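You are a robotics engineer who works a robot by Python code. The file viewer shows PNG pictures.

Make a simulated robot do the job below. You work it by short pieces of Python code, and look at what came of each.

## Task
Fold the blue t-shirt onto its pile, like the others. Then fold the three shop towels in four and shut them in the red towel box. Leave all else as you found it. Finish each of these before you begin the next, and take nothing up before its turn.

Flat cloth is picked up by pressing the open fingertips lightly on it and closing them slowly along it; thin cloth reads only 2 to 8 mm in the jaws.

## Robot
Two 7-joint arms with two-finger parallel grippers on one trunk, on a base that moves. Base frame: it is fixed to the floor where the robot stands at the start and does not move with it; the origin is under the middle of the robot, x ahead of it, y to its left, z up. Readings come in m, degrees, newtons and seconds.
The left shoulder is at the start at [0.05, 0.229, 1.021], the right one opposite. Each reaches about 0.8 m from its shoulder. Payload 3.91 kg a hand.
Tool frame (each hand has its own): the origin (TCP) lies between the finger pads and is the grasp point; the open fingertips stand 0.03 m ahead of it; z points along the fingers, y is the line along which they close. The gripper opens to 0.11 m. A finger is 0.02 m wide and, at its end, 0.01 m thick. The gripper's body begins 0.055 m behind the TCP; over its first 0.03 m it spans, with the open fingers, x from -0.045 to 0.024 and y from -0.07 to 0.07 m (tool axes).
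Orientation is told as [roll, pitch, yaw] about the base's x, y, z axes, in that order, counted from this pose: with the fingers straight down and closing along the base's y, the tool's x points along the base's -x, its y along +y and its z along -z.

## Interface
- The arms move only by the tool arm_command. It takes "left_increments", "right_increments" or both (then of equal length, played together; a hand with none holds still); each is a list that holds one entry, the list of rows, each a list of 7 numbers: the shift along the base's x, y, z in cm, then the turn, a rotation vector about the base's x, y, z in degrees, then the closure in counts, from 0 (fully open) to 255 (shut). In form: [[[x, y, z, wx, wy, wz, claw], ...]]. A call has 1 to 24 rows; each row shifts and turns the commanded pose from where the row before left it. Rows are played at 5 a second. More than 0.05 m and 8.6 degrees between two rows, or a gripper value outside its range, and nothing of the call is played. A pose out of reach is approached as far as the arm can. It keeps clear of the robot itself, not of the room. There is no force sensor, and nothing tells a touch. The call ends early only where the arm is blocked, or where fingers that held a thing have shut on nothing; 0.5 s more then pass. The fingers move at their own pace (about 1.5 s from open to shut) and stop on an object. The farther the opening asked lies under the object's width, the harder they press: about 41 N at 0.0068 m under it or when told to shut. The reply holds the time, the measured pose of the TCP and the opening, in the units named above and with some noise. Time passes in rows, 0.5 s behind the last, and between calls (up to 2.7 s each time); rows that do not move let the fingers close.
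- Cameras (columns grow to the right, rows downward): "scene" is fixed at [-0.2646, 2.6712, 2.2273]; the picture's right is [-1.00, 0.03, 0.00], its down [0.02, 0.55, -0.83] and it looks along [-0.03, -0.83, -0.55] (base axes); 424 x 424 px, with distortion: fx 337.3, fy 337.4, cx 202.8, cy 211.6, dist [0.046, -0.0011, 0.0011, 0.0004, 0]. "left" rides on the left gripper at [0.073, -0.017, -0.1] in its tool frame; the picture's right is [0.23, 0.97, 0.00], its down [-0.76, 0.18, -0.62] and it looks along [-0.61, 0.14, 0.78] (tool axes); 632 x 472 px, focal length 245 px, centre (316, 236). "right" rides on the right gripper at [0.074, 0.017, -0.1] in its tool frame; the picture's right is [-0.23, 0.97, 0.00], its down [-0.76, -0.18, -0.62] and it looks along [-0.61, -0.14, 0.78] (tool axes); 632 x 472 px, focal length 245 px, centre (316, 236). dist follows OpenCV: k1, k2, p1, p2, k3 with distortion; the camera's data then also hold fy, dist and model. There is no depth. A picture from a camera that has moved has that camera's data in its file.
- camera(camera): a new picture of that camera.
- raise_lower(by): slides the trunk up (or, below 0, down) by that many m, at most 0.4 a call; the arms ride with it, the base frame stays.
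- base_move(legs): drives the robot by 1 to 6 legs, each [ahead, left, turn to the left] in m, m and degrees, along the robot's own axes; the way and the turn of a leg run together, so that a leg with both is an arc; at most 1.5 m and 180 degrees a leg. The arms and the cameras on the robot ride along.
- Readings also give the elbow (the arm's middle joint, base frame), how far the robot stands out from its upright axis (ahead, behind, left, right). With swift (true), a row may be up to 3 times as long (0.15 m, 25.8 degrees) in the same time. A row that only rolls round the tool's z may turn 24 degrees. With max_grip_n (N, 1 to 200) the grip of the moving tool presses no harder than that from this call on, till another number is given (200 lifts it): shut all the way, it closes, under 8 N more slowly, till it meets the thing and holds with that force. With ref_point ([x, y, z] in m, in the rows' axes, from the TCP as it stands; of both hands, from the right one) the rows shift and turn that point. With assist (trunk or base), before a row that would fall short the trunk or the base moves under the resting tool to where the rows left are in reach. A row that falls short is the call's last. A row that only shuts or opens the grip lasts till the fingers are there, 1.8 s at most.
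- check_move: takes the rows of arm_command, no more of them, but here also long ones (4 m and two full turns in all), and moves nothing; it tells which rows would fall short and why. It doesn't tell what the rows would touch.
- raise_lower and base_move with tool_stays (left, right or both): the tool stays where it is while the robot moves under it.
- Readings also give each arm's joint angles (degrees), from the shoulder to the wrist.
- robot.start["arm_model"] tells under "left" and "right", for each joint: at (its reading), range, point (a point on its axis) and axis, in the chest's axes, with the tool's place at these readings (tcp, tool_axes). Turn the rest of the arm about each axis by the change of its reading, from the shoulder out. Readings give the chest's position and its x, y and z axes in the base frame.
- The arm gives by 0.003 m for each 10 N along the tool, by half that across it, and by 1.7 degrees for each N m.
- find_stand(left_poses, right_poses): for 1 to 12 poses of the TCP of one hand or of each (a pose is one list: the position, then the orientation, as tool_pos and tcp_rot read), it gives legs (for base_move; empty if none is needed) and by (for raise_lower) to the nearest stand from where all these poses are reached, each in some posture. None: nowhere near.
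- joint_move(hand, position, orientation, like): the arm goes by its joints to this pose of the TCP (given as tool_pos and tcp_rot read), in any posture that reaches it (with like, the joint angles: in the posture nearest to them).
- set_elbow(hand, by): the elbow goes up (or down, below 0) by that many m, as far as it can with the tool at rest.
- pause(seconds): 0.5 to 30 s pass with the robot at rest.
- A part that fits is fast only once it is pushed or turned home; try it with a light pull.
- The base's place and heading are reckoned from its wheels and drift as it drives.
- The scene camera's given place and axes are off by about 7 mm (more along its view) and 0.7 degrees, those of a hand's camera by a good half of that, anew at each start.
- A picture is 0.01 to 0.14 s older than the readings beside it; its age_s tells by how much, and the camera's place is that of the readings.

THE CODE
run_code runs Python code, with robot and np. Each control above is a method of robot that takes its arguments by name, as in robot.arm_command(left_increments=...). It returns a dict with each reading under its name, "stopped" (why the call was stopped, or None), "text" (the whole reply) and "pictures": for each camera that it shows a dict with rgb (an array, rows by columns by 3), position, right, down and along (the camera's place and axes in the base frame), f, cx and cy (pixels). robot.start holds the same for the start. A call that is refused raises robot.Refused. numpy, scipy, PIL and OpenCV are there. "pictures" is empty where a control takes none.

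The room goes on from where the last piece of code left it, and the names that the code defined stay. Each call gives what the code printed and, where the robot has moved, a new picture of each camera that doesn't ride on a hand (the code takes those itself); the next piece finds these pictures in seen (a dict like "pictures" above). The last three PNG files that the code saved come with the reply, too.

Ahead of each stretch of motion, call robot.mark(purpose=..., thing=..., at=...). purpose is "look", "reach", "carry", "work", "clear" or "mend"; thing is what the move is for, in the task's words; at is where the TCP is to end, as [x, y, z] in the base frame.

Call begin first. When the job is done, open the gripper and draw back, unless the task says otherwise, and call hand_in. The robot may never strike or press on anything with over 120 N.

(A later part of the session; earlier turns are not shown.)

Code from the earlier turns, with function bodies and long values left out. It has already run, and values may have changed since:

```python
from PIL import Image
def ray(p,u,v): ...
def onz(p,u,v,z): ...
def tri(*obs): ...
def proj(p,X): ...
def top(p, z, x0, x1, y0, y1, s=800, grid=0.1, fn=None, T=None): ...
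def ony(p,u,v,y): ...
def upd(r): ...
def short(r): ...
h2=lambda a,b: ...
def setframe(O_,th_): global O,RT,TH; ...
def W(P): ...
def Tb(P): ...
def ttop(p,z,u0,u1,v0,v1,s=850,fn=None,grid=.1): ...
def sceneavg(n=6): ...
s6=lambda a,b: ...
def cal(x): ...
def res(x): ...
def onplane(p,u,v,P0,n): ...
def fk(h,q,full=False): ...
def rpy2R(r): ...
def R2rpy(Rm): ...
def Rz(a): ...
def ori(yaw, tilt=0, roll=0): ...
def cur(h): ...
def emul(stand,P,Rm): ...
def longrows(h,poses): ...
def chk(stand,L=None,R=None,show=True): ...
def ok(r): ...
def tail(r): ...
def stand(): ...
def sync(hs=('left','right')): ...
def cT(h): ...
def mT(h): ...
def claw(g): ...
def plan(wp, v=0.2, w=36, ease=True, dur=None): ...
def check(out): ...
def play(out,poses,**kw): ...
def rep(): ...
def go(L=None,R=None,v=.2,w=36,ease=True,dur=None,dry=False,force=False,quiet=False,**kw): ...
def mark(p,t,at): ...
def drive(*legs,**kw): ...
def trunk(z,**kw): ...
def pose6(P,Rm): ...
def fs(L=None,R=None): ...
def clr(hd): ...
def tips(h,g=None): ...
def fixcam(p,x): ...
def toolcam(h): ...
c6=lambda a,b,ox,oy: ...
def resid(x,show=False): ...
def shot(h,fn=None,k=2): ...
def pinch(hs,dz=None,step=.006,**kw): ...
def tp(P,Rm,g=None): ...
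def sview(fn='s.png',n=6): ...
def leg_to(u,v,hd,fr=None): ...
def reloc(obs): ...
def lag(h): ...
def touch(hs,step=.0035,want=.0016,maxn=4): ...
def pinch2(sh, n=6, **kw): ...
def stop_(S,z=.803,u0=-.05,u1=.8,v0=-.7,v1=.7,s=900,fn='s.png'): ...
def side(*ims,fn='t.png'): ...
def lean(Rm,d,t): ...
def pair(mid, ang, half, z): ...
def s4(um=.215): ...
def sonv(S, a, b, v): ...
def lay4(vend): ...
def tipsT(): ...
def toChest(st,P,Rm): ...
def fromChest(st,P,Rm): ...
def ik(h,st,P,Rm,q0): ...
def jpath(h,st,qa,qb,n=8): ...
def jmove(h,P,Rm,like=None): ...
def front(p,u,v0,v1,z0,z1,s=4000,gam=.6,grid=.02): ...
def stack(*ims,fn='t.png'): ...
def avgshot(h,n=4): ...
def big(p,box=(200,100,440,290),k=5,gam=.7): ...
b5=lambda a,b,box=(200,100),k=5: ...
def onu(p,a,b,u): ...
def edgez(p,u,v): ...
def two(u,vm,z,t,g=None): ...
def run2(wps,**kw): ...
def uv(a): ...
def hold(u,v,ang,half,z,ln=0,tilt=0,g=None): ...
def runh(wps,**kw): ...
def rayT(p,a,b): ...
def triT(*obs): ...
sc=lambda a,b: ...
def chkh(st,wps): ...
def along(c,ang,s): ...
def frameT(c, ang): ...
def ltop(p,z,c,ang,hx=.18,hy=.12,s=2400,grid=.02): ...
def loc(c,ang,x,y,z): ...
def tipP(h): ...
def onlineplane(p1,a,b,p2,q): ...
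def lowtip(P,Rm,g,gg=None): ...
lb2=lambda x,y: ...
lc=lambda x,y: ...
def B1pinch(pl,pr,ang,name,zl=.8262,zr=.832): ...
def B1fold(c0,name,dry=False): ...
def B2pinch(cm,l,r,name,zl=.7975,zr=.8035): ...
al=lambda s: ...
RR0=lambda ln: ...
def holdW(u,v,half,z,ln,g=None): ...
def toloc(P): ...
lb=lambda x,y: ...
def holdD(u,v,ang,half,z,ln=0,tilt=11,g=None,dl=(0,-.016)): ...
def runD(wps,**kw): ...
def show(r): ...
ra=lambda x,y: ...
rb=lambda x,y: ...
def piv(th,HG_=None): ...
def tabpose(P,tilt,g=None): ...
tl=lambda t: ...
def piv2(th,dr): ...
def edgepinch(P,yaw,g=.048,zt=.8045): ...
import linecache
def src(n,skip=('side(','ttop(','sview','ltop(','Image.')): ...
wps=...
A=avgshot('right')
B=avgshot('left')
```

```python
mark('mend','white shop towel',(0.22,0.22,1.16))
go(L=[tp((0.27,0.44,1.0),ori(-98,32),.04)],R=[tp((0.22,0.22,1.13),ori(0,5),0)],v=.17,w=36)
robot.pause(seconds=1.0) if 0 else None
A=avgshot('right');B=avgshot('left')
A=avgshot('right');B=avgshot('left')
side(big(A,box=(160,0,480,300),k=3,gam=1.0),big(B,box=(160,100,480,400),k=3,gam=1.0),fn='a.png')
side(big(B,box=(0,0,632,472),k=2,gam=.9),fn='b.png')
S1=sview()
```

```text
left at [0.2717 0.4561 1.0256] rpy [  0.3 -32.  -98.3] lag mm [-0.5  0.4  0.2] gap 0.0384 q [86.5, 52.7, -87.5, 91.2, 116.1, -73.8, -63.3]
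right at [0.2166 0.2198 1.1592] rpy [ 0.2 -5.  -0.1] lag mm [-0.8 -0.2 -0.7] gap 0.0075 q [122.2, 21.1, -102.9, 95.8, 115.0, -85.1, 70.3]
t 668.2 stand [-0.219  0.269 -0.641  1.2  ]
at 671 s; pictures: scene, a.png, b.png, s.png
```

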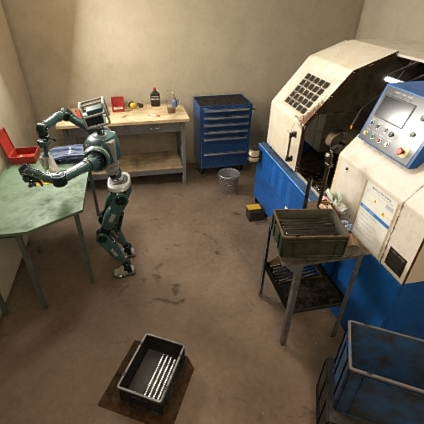

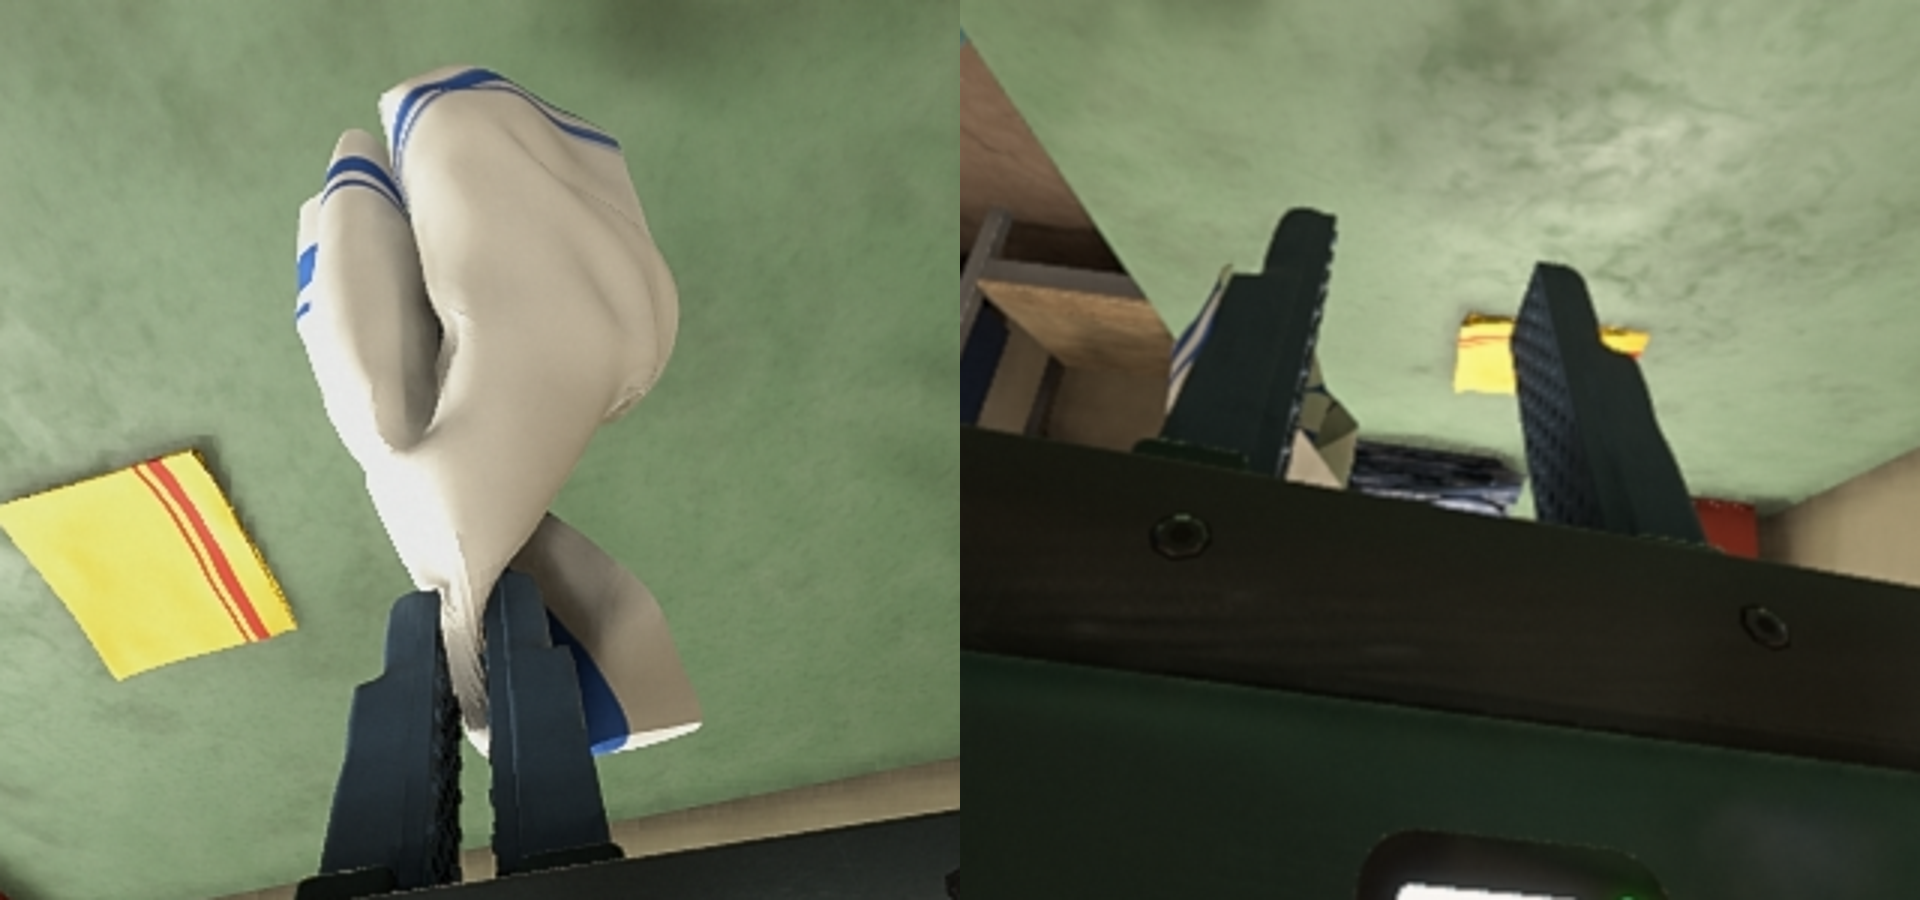

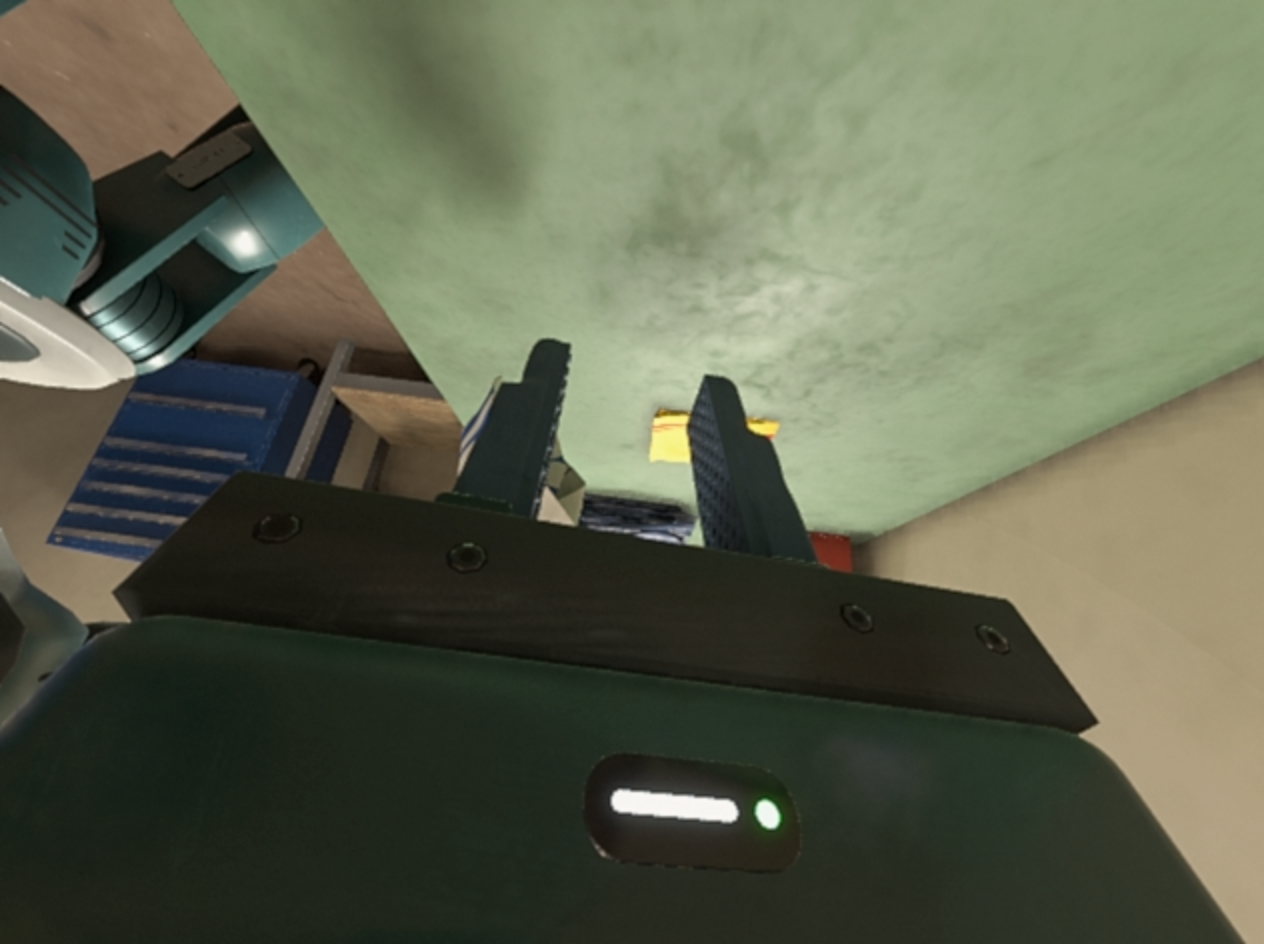

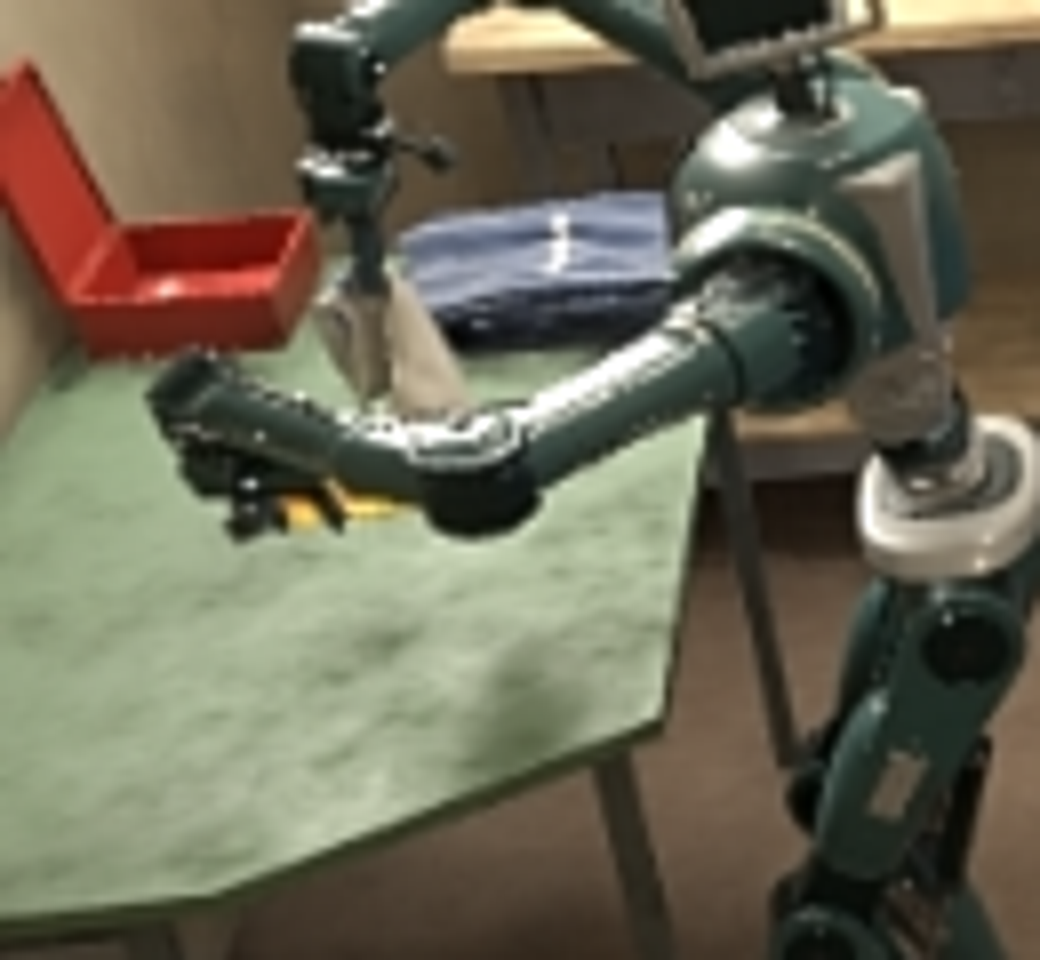

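```python
mark('mend','white shop towel',(0.37,0.255,0.87))
wr=[tp((0.205,0.25,1.075),ori(0,5),0),tp((0.235,0.255,1.02),ori(0,10),0),tp((0.30,0.255,0.935),ori(0,18),0),tp((0.385,0.255,0.845),ori(0,25),0)]
wl=[tp((0.24,0.45,0.99),ori(-96,24),.036),tp((0.21,0.45,0.97),ori(-94,16),.036),tp((0.17,0.44,0.94),ori(-92,8),.036),tp((0.145,0.42,0.91),ori(-90,0),.036)]
go(L=wl,R=wr,v=.14,w=36)
A=avgshot('right');B=avgshot('left')
side(big(A,box=(130,0,500,320),k=2,gam=1.0),big(B,box=(130,0,500,320),k=2,gam=1.0),fn='a.png')
ttop(B,0.803,0.03,0.43,0.05,0.45,s=2200,fn='b.png',grid=.05)
S1=sview()
```

```text
left at [0.1443 0.4202 0.9401] rpy [  0.1  -0.2 -89.9] lag mm [-0.7  0.2  0.1] gap 0.0354 q [88.5, 46.1, -102.7, 122.8, 81.5, -78.8, -11.6]
right at [0.3719 0.2548 0.872 ] rpy [ -0.3 -24.8  -0. ] lag mm [-0.4 -0.2 -0.2] gap 0.0075 q [90.3, 2.0, -123.7, 65.5, 77.7, -50.0, 75.0]
t 674.4 stand [-0.219  0.269 -0.641  1.2  ]
at 674 s; pictures: scene, a.png, b.png, s.png
```

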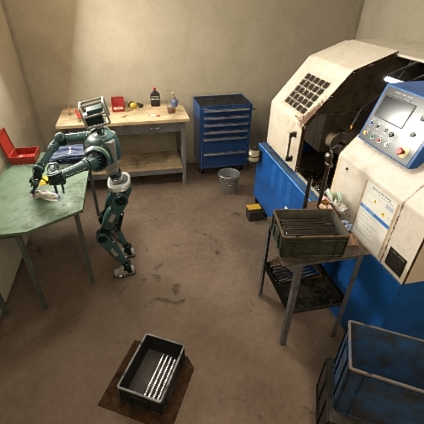

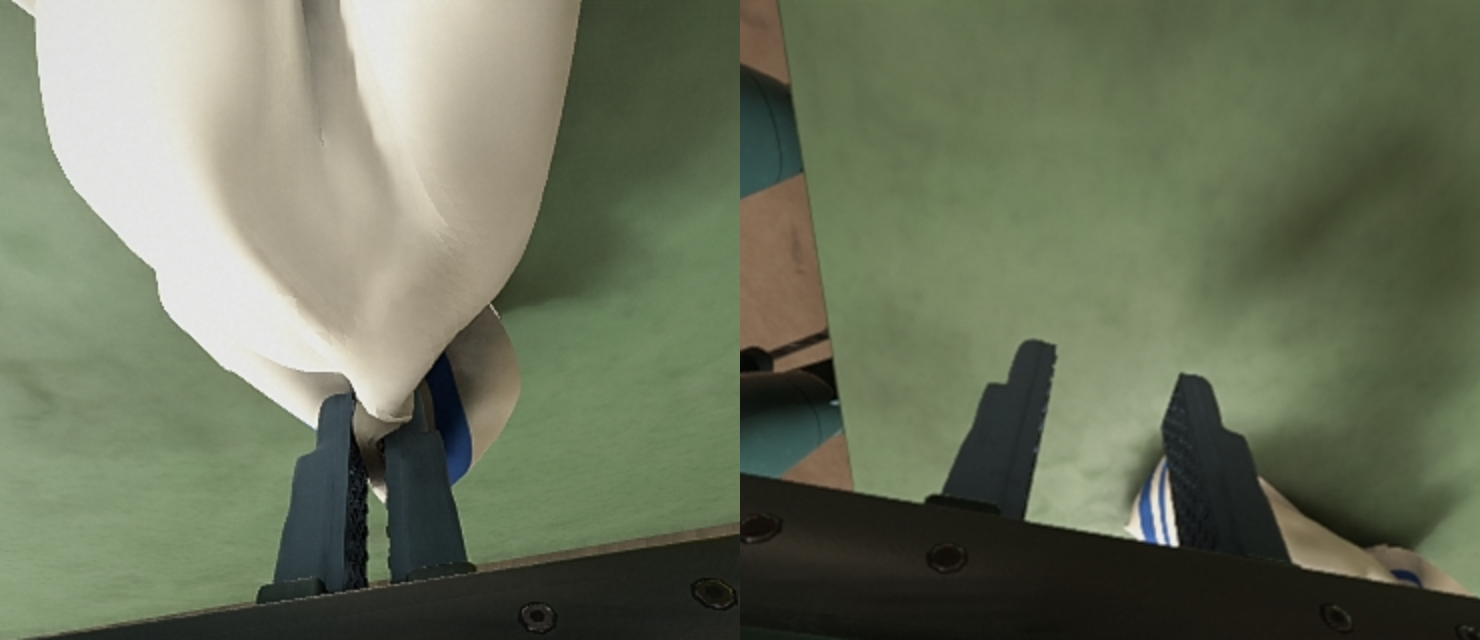

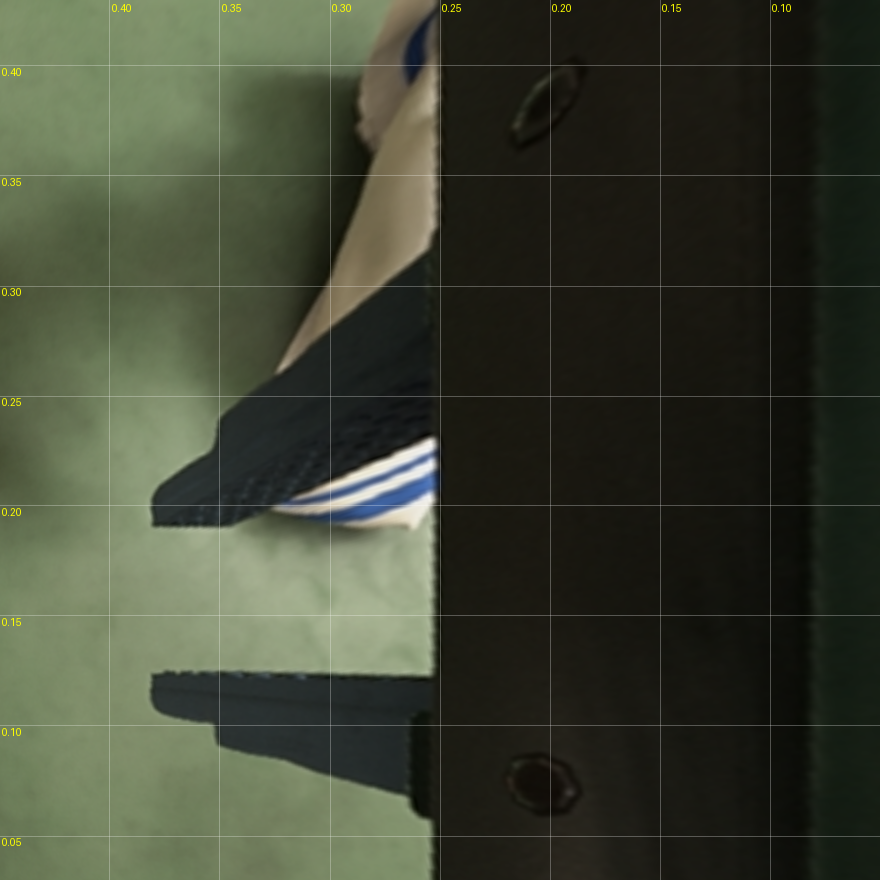

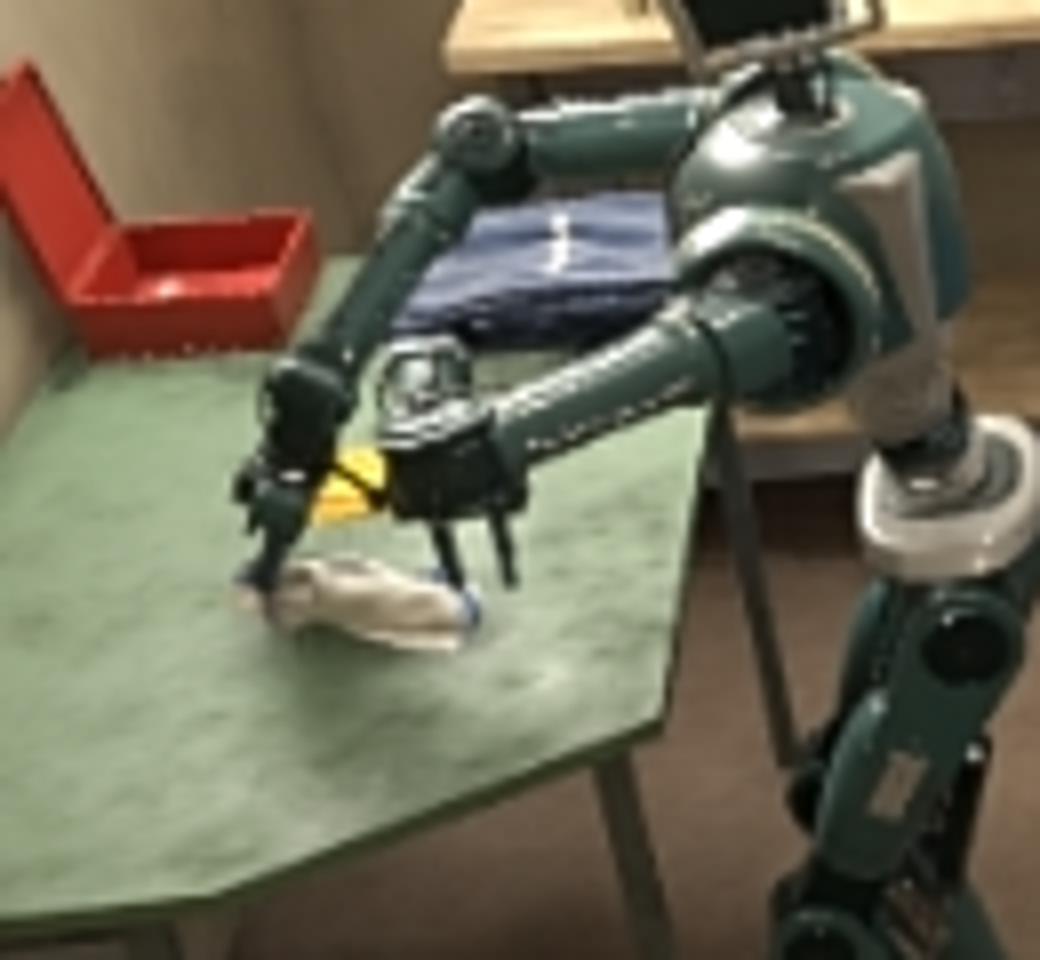

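```python
mark('mend','white shop towel',(0.2,0.17,0.93))
wr=[tp((0.388,0.255,0.842),ori(0,25),.036),tp((0.365,0.245,0.905),ori(5,20),.036),tp((0.26,0.19,0.925),ori(40,8),.036),tp((0.195,0.165,0.905),ori(65,0),.036)]
wl=[tp((0.145,0.42,0.91),ori(-90,0),.036),tp((0.155,0.41,0.908),ori(-88,0),.036),tp((0.18,0.375,0.903),ori(-80,0),.036),tp((0.192,0.355,0.90),ori(-75,0),.036)]
go(L=wl,R=wr,v=.16,w=42,dur=[.7,0,0,0])
A=avgshot('right');B=avgshot('left')
side(big(A,box=(160,20,480,290),k=3,gam=1.0),big(B,box=(160,20,480,290),k=3,gam=1.0),fn='a.png')
ttop(B,0.803,0.10,0.45,0.08,0.43,s=2400,fn='b.png',grid=.05)
ttop(A,0.807,0.10,0.45,0.08,0.43,s=2400,fn='c.png',grid=.05)
```

```text
left at [0.1911 0.3547 0.9298] rpy [  0.   0. -75.] lag mm [-0.9 -0.3 -0.2] gap 0.0354 q [86.1, 31.3, -100.0, 107.6, 83.0, -79.6, 2.8]
right at [0.1941 0.1636 0.9344] rpy [-0.1 -0.1 64.9] lag mm [-0.9 -1.4 -0.6] gap 0.034 q [103.9, 27.5, -120.7, 107.6, 95.1, -63.4, 10.0]
t 678.3 stand [-0.219  0.269 -0.641  1.199]
at 678 s; pictures: scene, a.png, b.png, c.png
```

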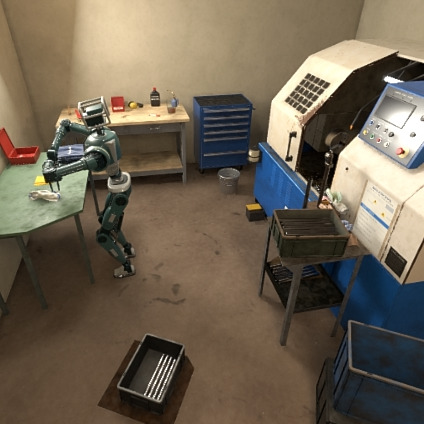

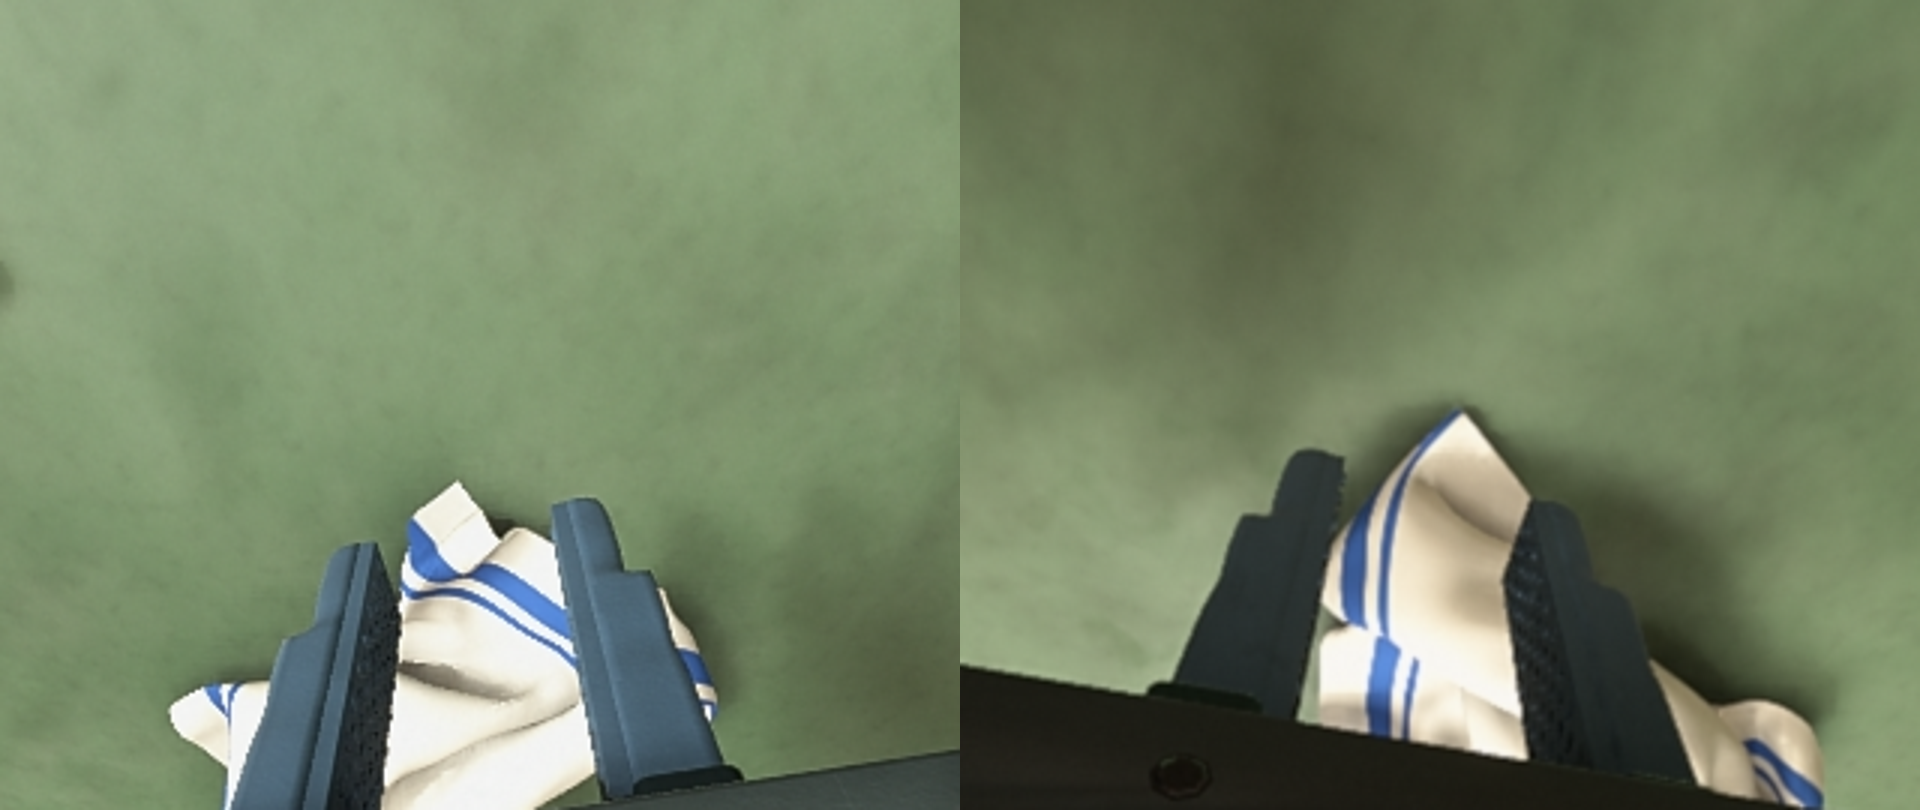

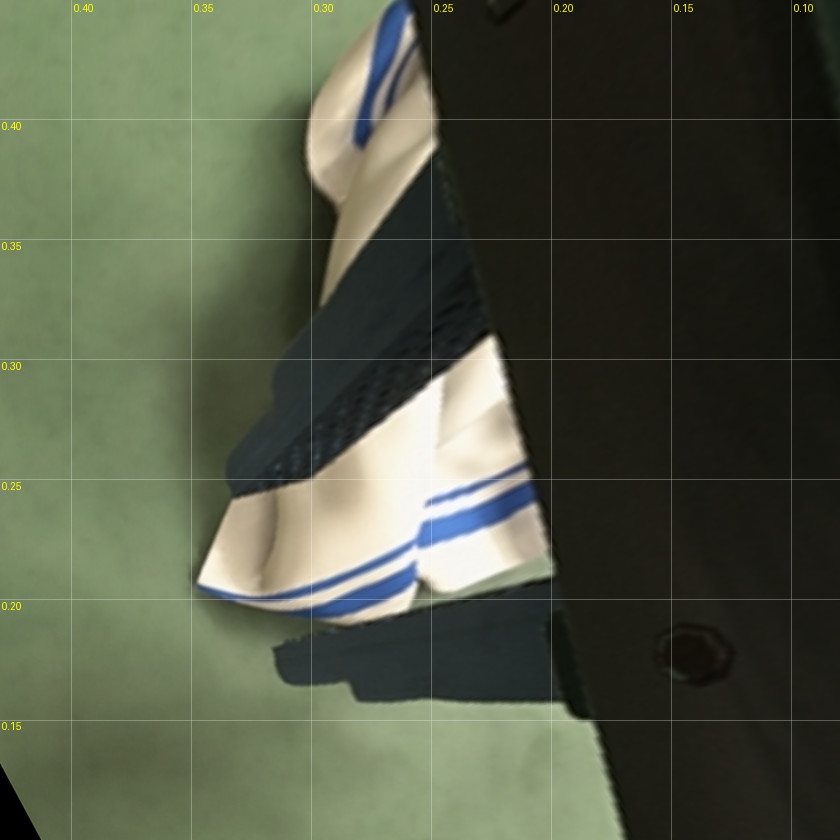

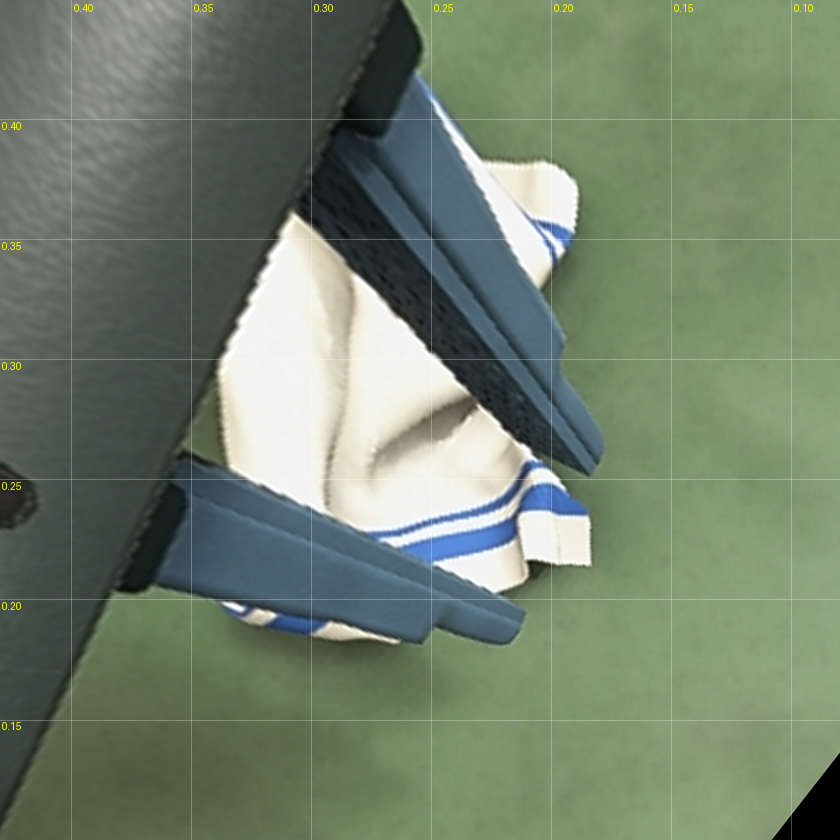

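```python
mark('mend','white shop towel',(0.222,0.188,0.834))
go(R=[tp((0.215,0.18,0.875),ori(78),.032),tp((0.222,0.184,0.845),ori(85),.032)],v=.1,w=36)
A2=avgshot('right')
side(big(A2,box=(220,100,440,280),k=6,gam=1.1),fn='a.png')
ttop(A2,0.805,0.17,0.31,0.14,0.28,s=6000,fn='c.png',grid=.02)
```

```text
left at [0.1911 0.3549 0.9299] rpy [  0.1   0.  -75.1] lag mm [-0.9 -0.1 -0.1] gap 0.0354 q [86.1, 31.3, -100.0, 107.6, 83.0, -79.6, 2.8]
right at [0.221  0.1836 0.8749] rpy [ 0.1 -0.1 85. ] lag mm [-1.  -0.4 -0.1] gap 0.0309 q [94.6, 21.2, -120.9, 95.7, 91.8, -60.4, -12.8]
t 679.8 stand [-0.219  0.269 -0.641  1.199]
at 680 s; pictures: scene, a.png, c.png
```

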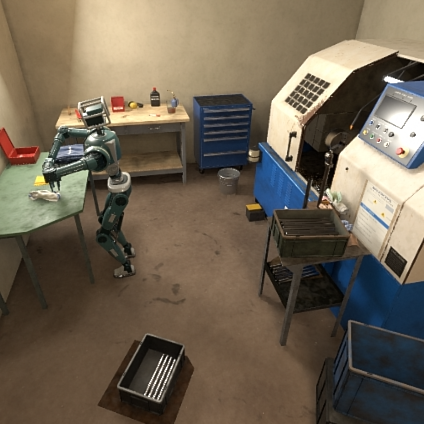

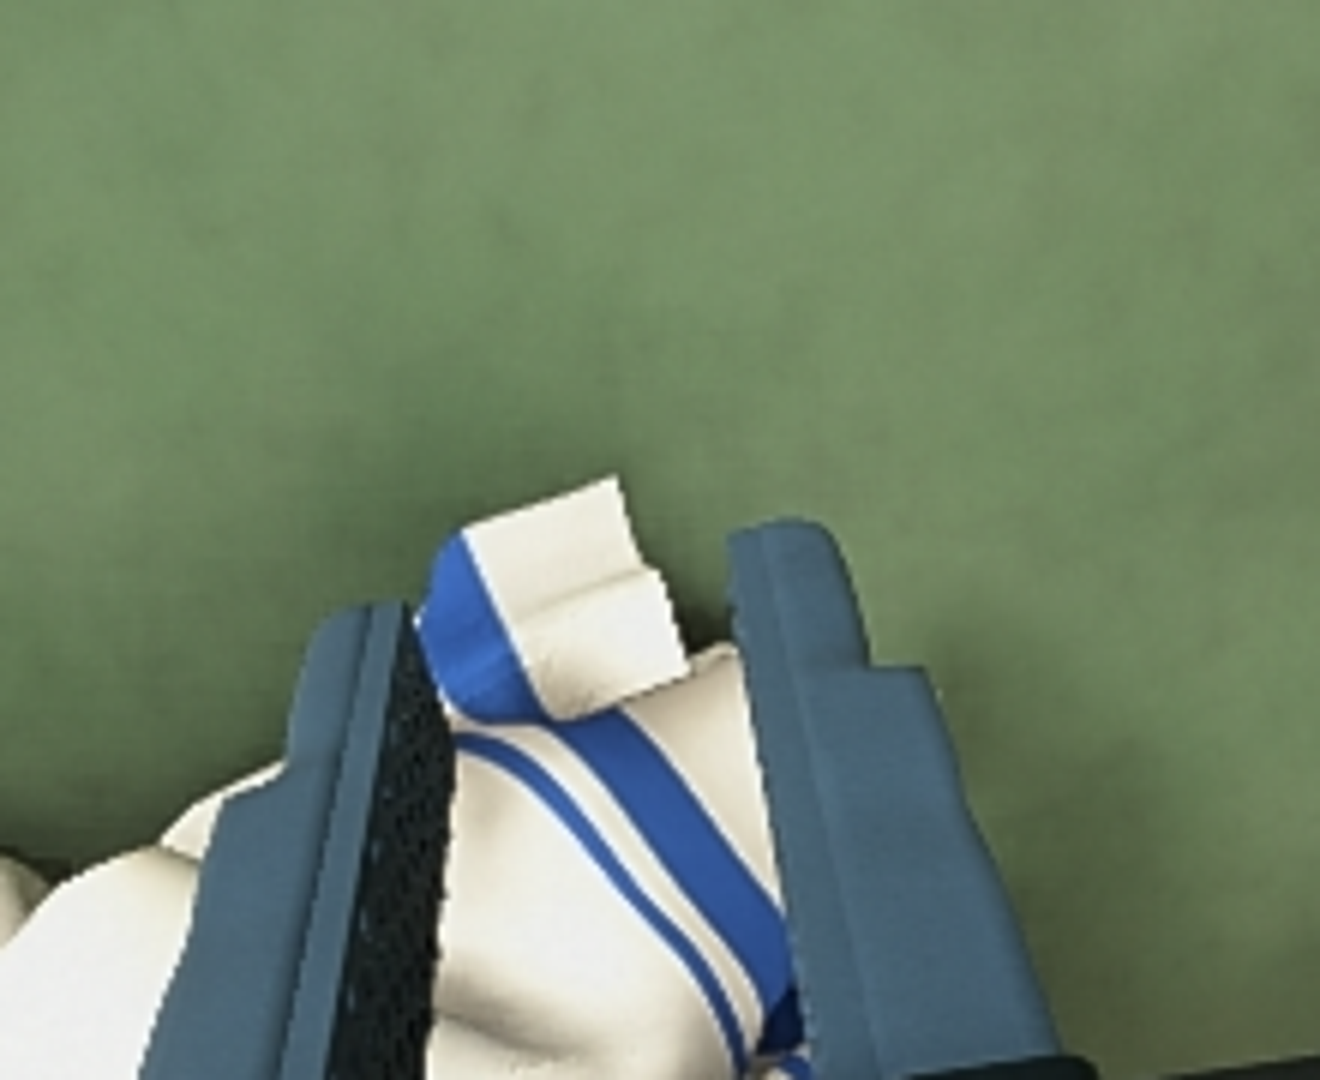

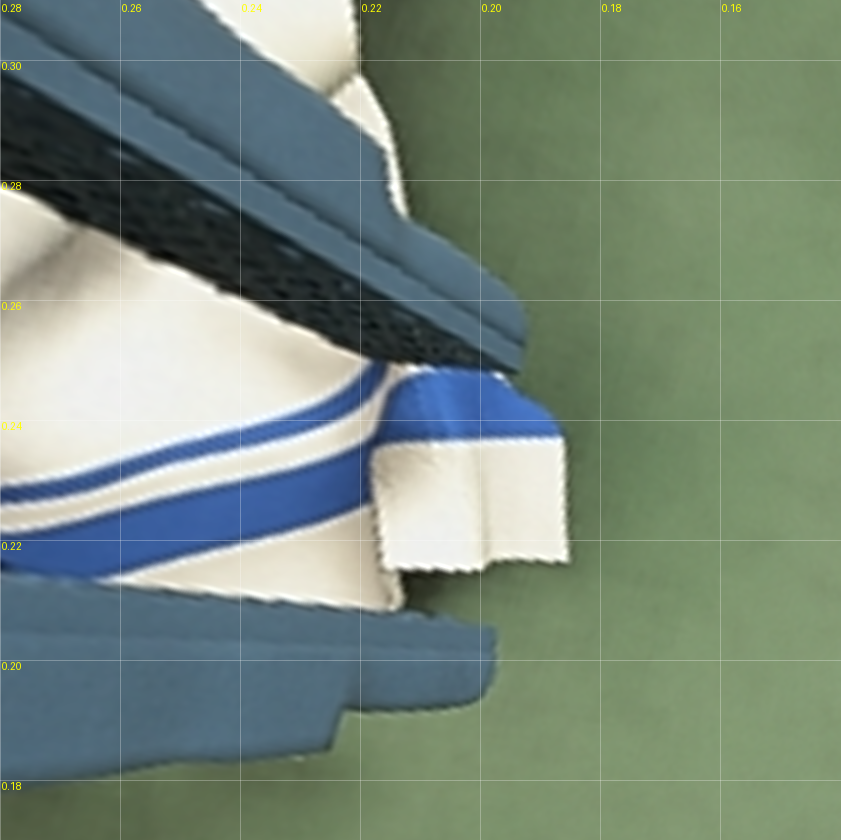

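```python
a_=lambda x,y:(160+x/3-.33,20+y/3-.33);b_=lambda x,y:(220+x/6-.42,100+y/6-.42)
for nm,a,b in [('corner',(457,481),(617,476)),('stripe',(412,518),(465,527)),('pleat',(497,538),(688,672)),('lowpleat',(512,529),(725,645)),('stripe2',(465,575),(545,718))]:
    print(nm,triT((A,*a_(*a)),(A2,*b_(*b))),[Tb(onz(A2,*b_(*b),z)).round(4)[:2] for z in (.803,.815,.825)],[Tb(onz(A,*a_(*a),z)).round(4)[:2] for z in (.803,.815,.825)])
B=avgshot('left');side(big(B,box=(250,130,430,290),k=6,gam=.9),fn='b.png')
```

```text
corner (array([0.2164, 0.1862, 0.8026]), [0.0004, 0.0004]) [array([0.2165, 0.1864]), array([0.2152, 0.1808]), array([0.214 , 0.1761])] [array([0.216 , 0.1856]), array([0.2123, 0.1811]), array([0.2093, 0.1774])]
stripe (array([0.2367, 0.1864, 0.8042]), [0.0001, 0.0001]) [array([0.237 , 0.1871]), array([0.2342, 0.1814]), array([0.2319, 0.1767])] [array([0.2371, 0.1868]), array([0.2323, 0.1823]), array([0.2284, 0.1785])]
pleat (array([0.2129, 0.2028, 0.8234]), [0.0012, 0.0012]) [array([0.2157, 0.2173]), array([0.2145, 0.2095]), array([0.2134, 0.203 ])] [array([0.2186, 0.2117]), array([0.2147, 0.2058]), array([0.2116, 0.2009])]
lowpleat (array([0.2087, 0.2061, 0.8159]), [0.0004, 0.0004]) [array([0.2098, 0.2146]), array([0.209, 0.207]), array([0.2082, 0.2007])] [array([0.2122, 0.212 ]), array([0.2087, 0.2062]), array([0.2058, 0.2013])]
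stripe2 (array([0.2354, 0.2146, 0.8082]), [0.0004, 0.0004]) [array([0.2368, 0.2183]), array([0.2341, 0.2105]), array([0.2318, 0.2039])] [array([0.2372, 0.2169]), array([0.2324, 0.2108]), array([0.2284, 0.2057])]
at 680 s; pictures: b.png
```

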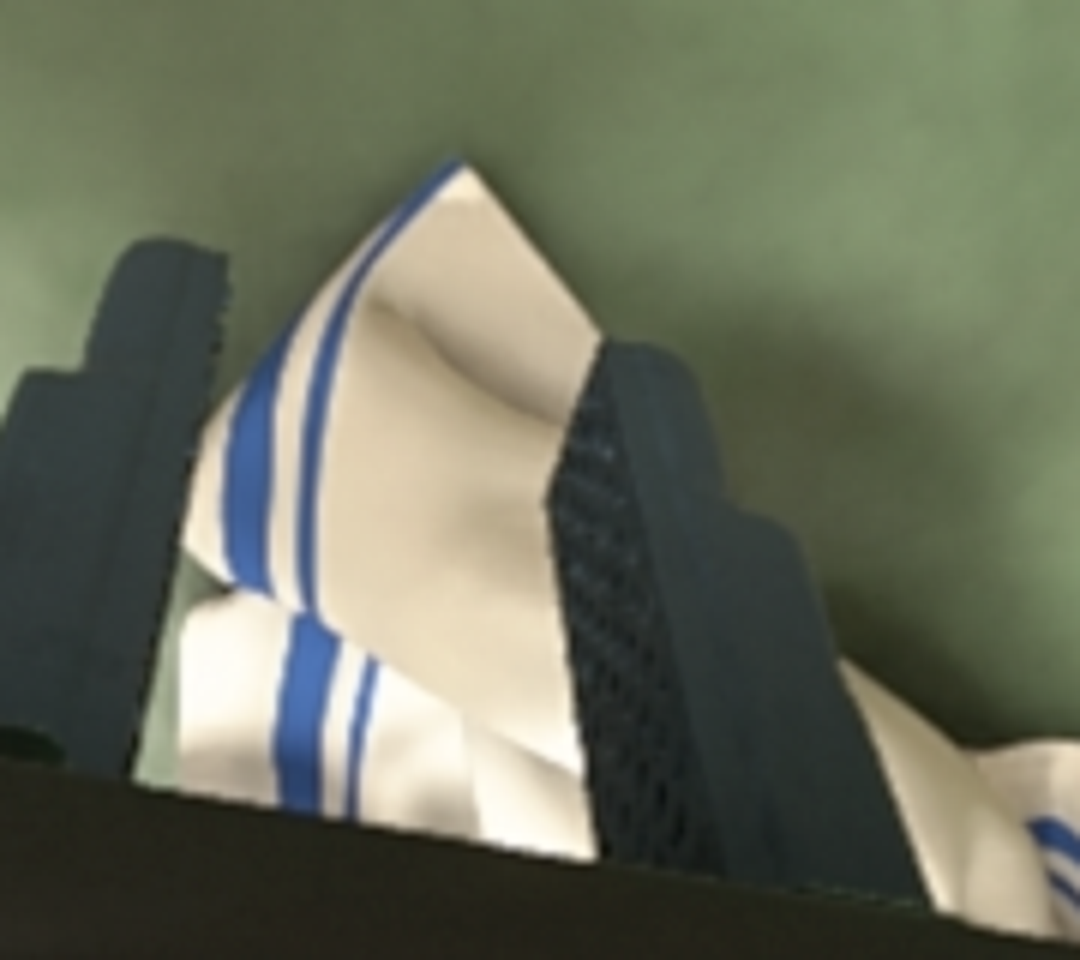

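```python
go(R=[((0.2285,0.1905,.85),ori(89),.03),((0.2285,0.1905,.8335),ori(90),.03)],v=[.08,.04],quiet=True)
touch(['right'],step=.0025)
A=shot('right')
pinch2({'right':.009*uv(0)},n=5)
A2=avgshot('right');side(big(A,box=(250,130,410,260),k=5,gam=1.1),big(A2,box=(250,130,410,260),k=5,gam=1.1),fn='a.png')
```

```text
{'right': (np.float64(0.833), np.float64(2.0))}
left at [0.1906 0.3549 0.93  ] rpy [  0.1   0.  -75.1] lag mm [-1.4 -0.1  0. ] gap 0.0354 q [85.4, 31.2, -100.5, 107.3, 82.3, -79.0, 2.8]
right at [0.2364 0.1911 0.8332] rpy [ 0.1 -0.1 90.3] lag mm [-1.1  0.6  2.2] gap 0.0037 q [87.8, 17.2, -121.6, 86.4, 89.9, -57.7, -21.1]
t 682.9 stand [-0.219  0.269 -0.641  1.205]
at 683 s; pictures: scene, a.png
```

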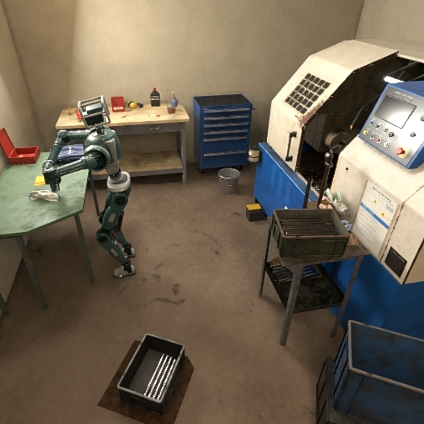

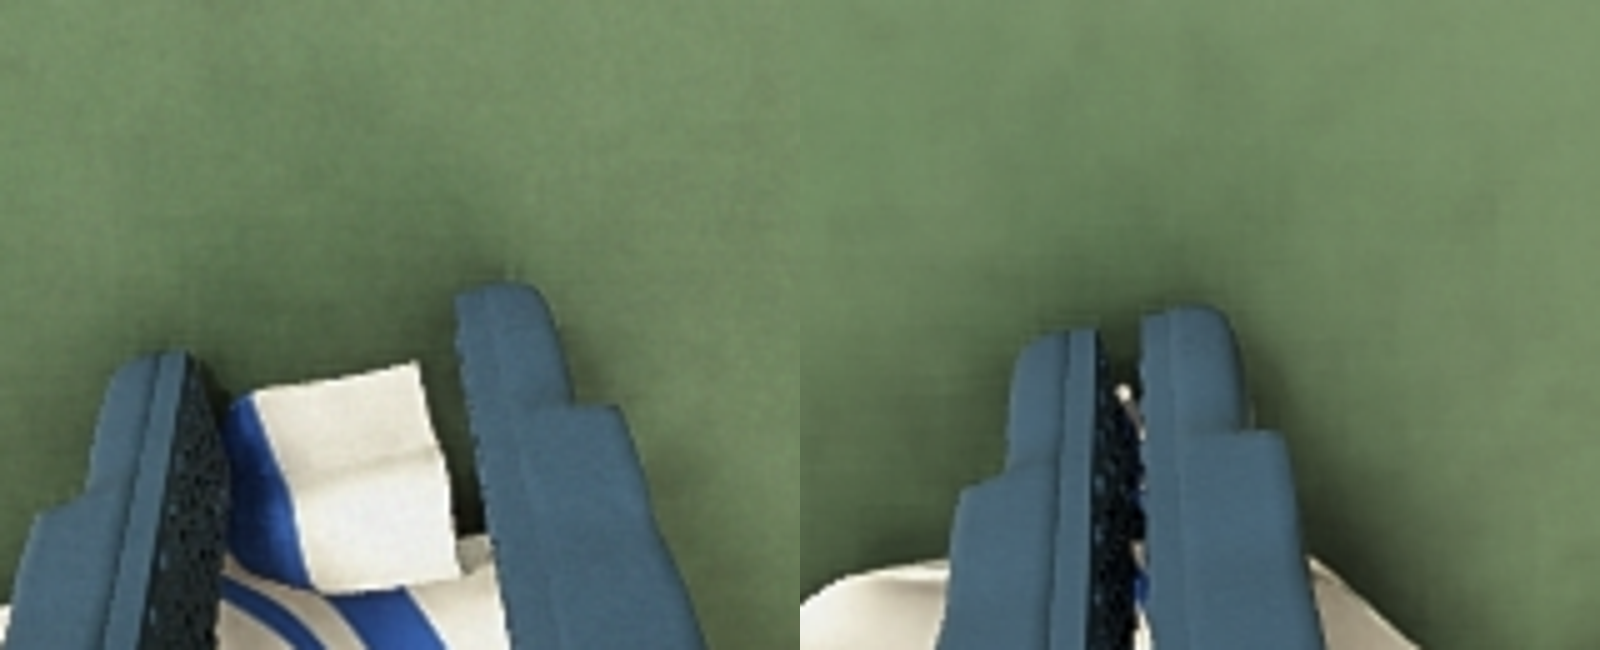

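```python
mark('mend','white shop towel',(0.19,0.19,1.1))
go(R=[tp((0.228,0.19,.87),ori(90),0),tp((0.205,0.19,.98),ori(90),0),tp((0.19,0.20,1.075),ori(90),0)],v=[.1,.16,.13])
A=avgshot('right');B=avgshot('left')
side(big(A,box=(160,20,480,290),k=3,gam=1.0),big(B,box=(160,20,480,290),k=3,gam=1.0),fn='a.png')
S1=sceneavg(8);Image.fromarray(S1['rgb']).crop((15,145,85,215)).resize((980,980),Image.BICUBIC).save('s.png')
```

```text
left at [0.1911 0.3549 0.9301] rpy [  0.    0.  -75.1] lag mm [-0.9 -0.1  0.1] gap 0.0354 q [85.5, 31.2, -100.4, 107.4, 82.4, -79.1, 2.8]
right at [0.189  0.1995 1.105 ] rpy [-0.1  0.3 90.3] lag mm [-1.  -0.5 -0. ] gap 0.0037 q [117.4, 25.5, -105.6, 104.6, 113.1, -81.6, -17.0]
t 685.8 stand [-0.219  0.269 -0.641  1.204]
at 690 s; pictures: scene, a.png, s.png
```

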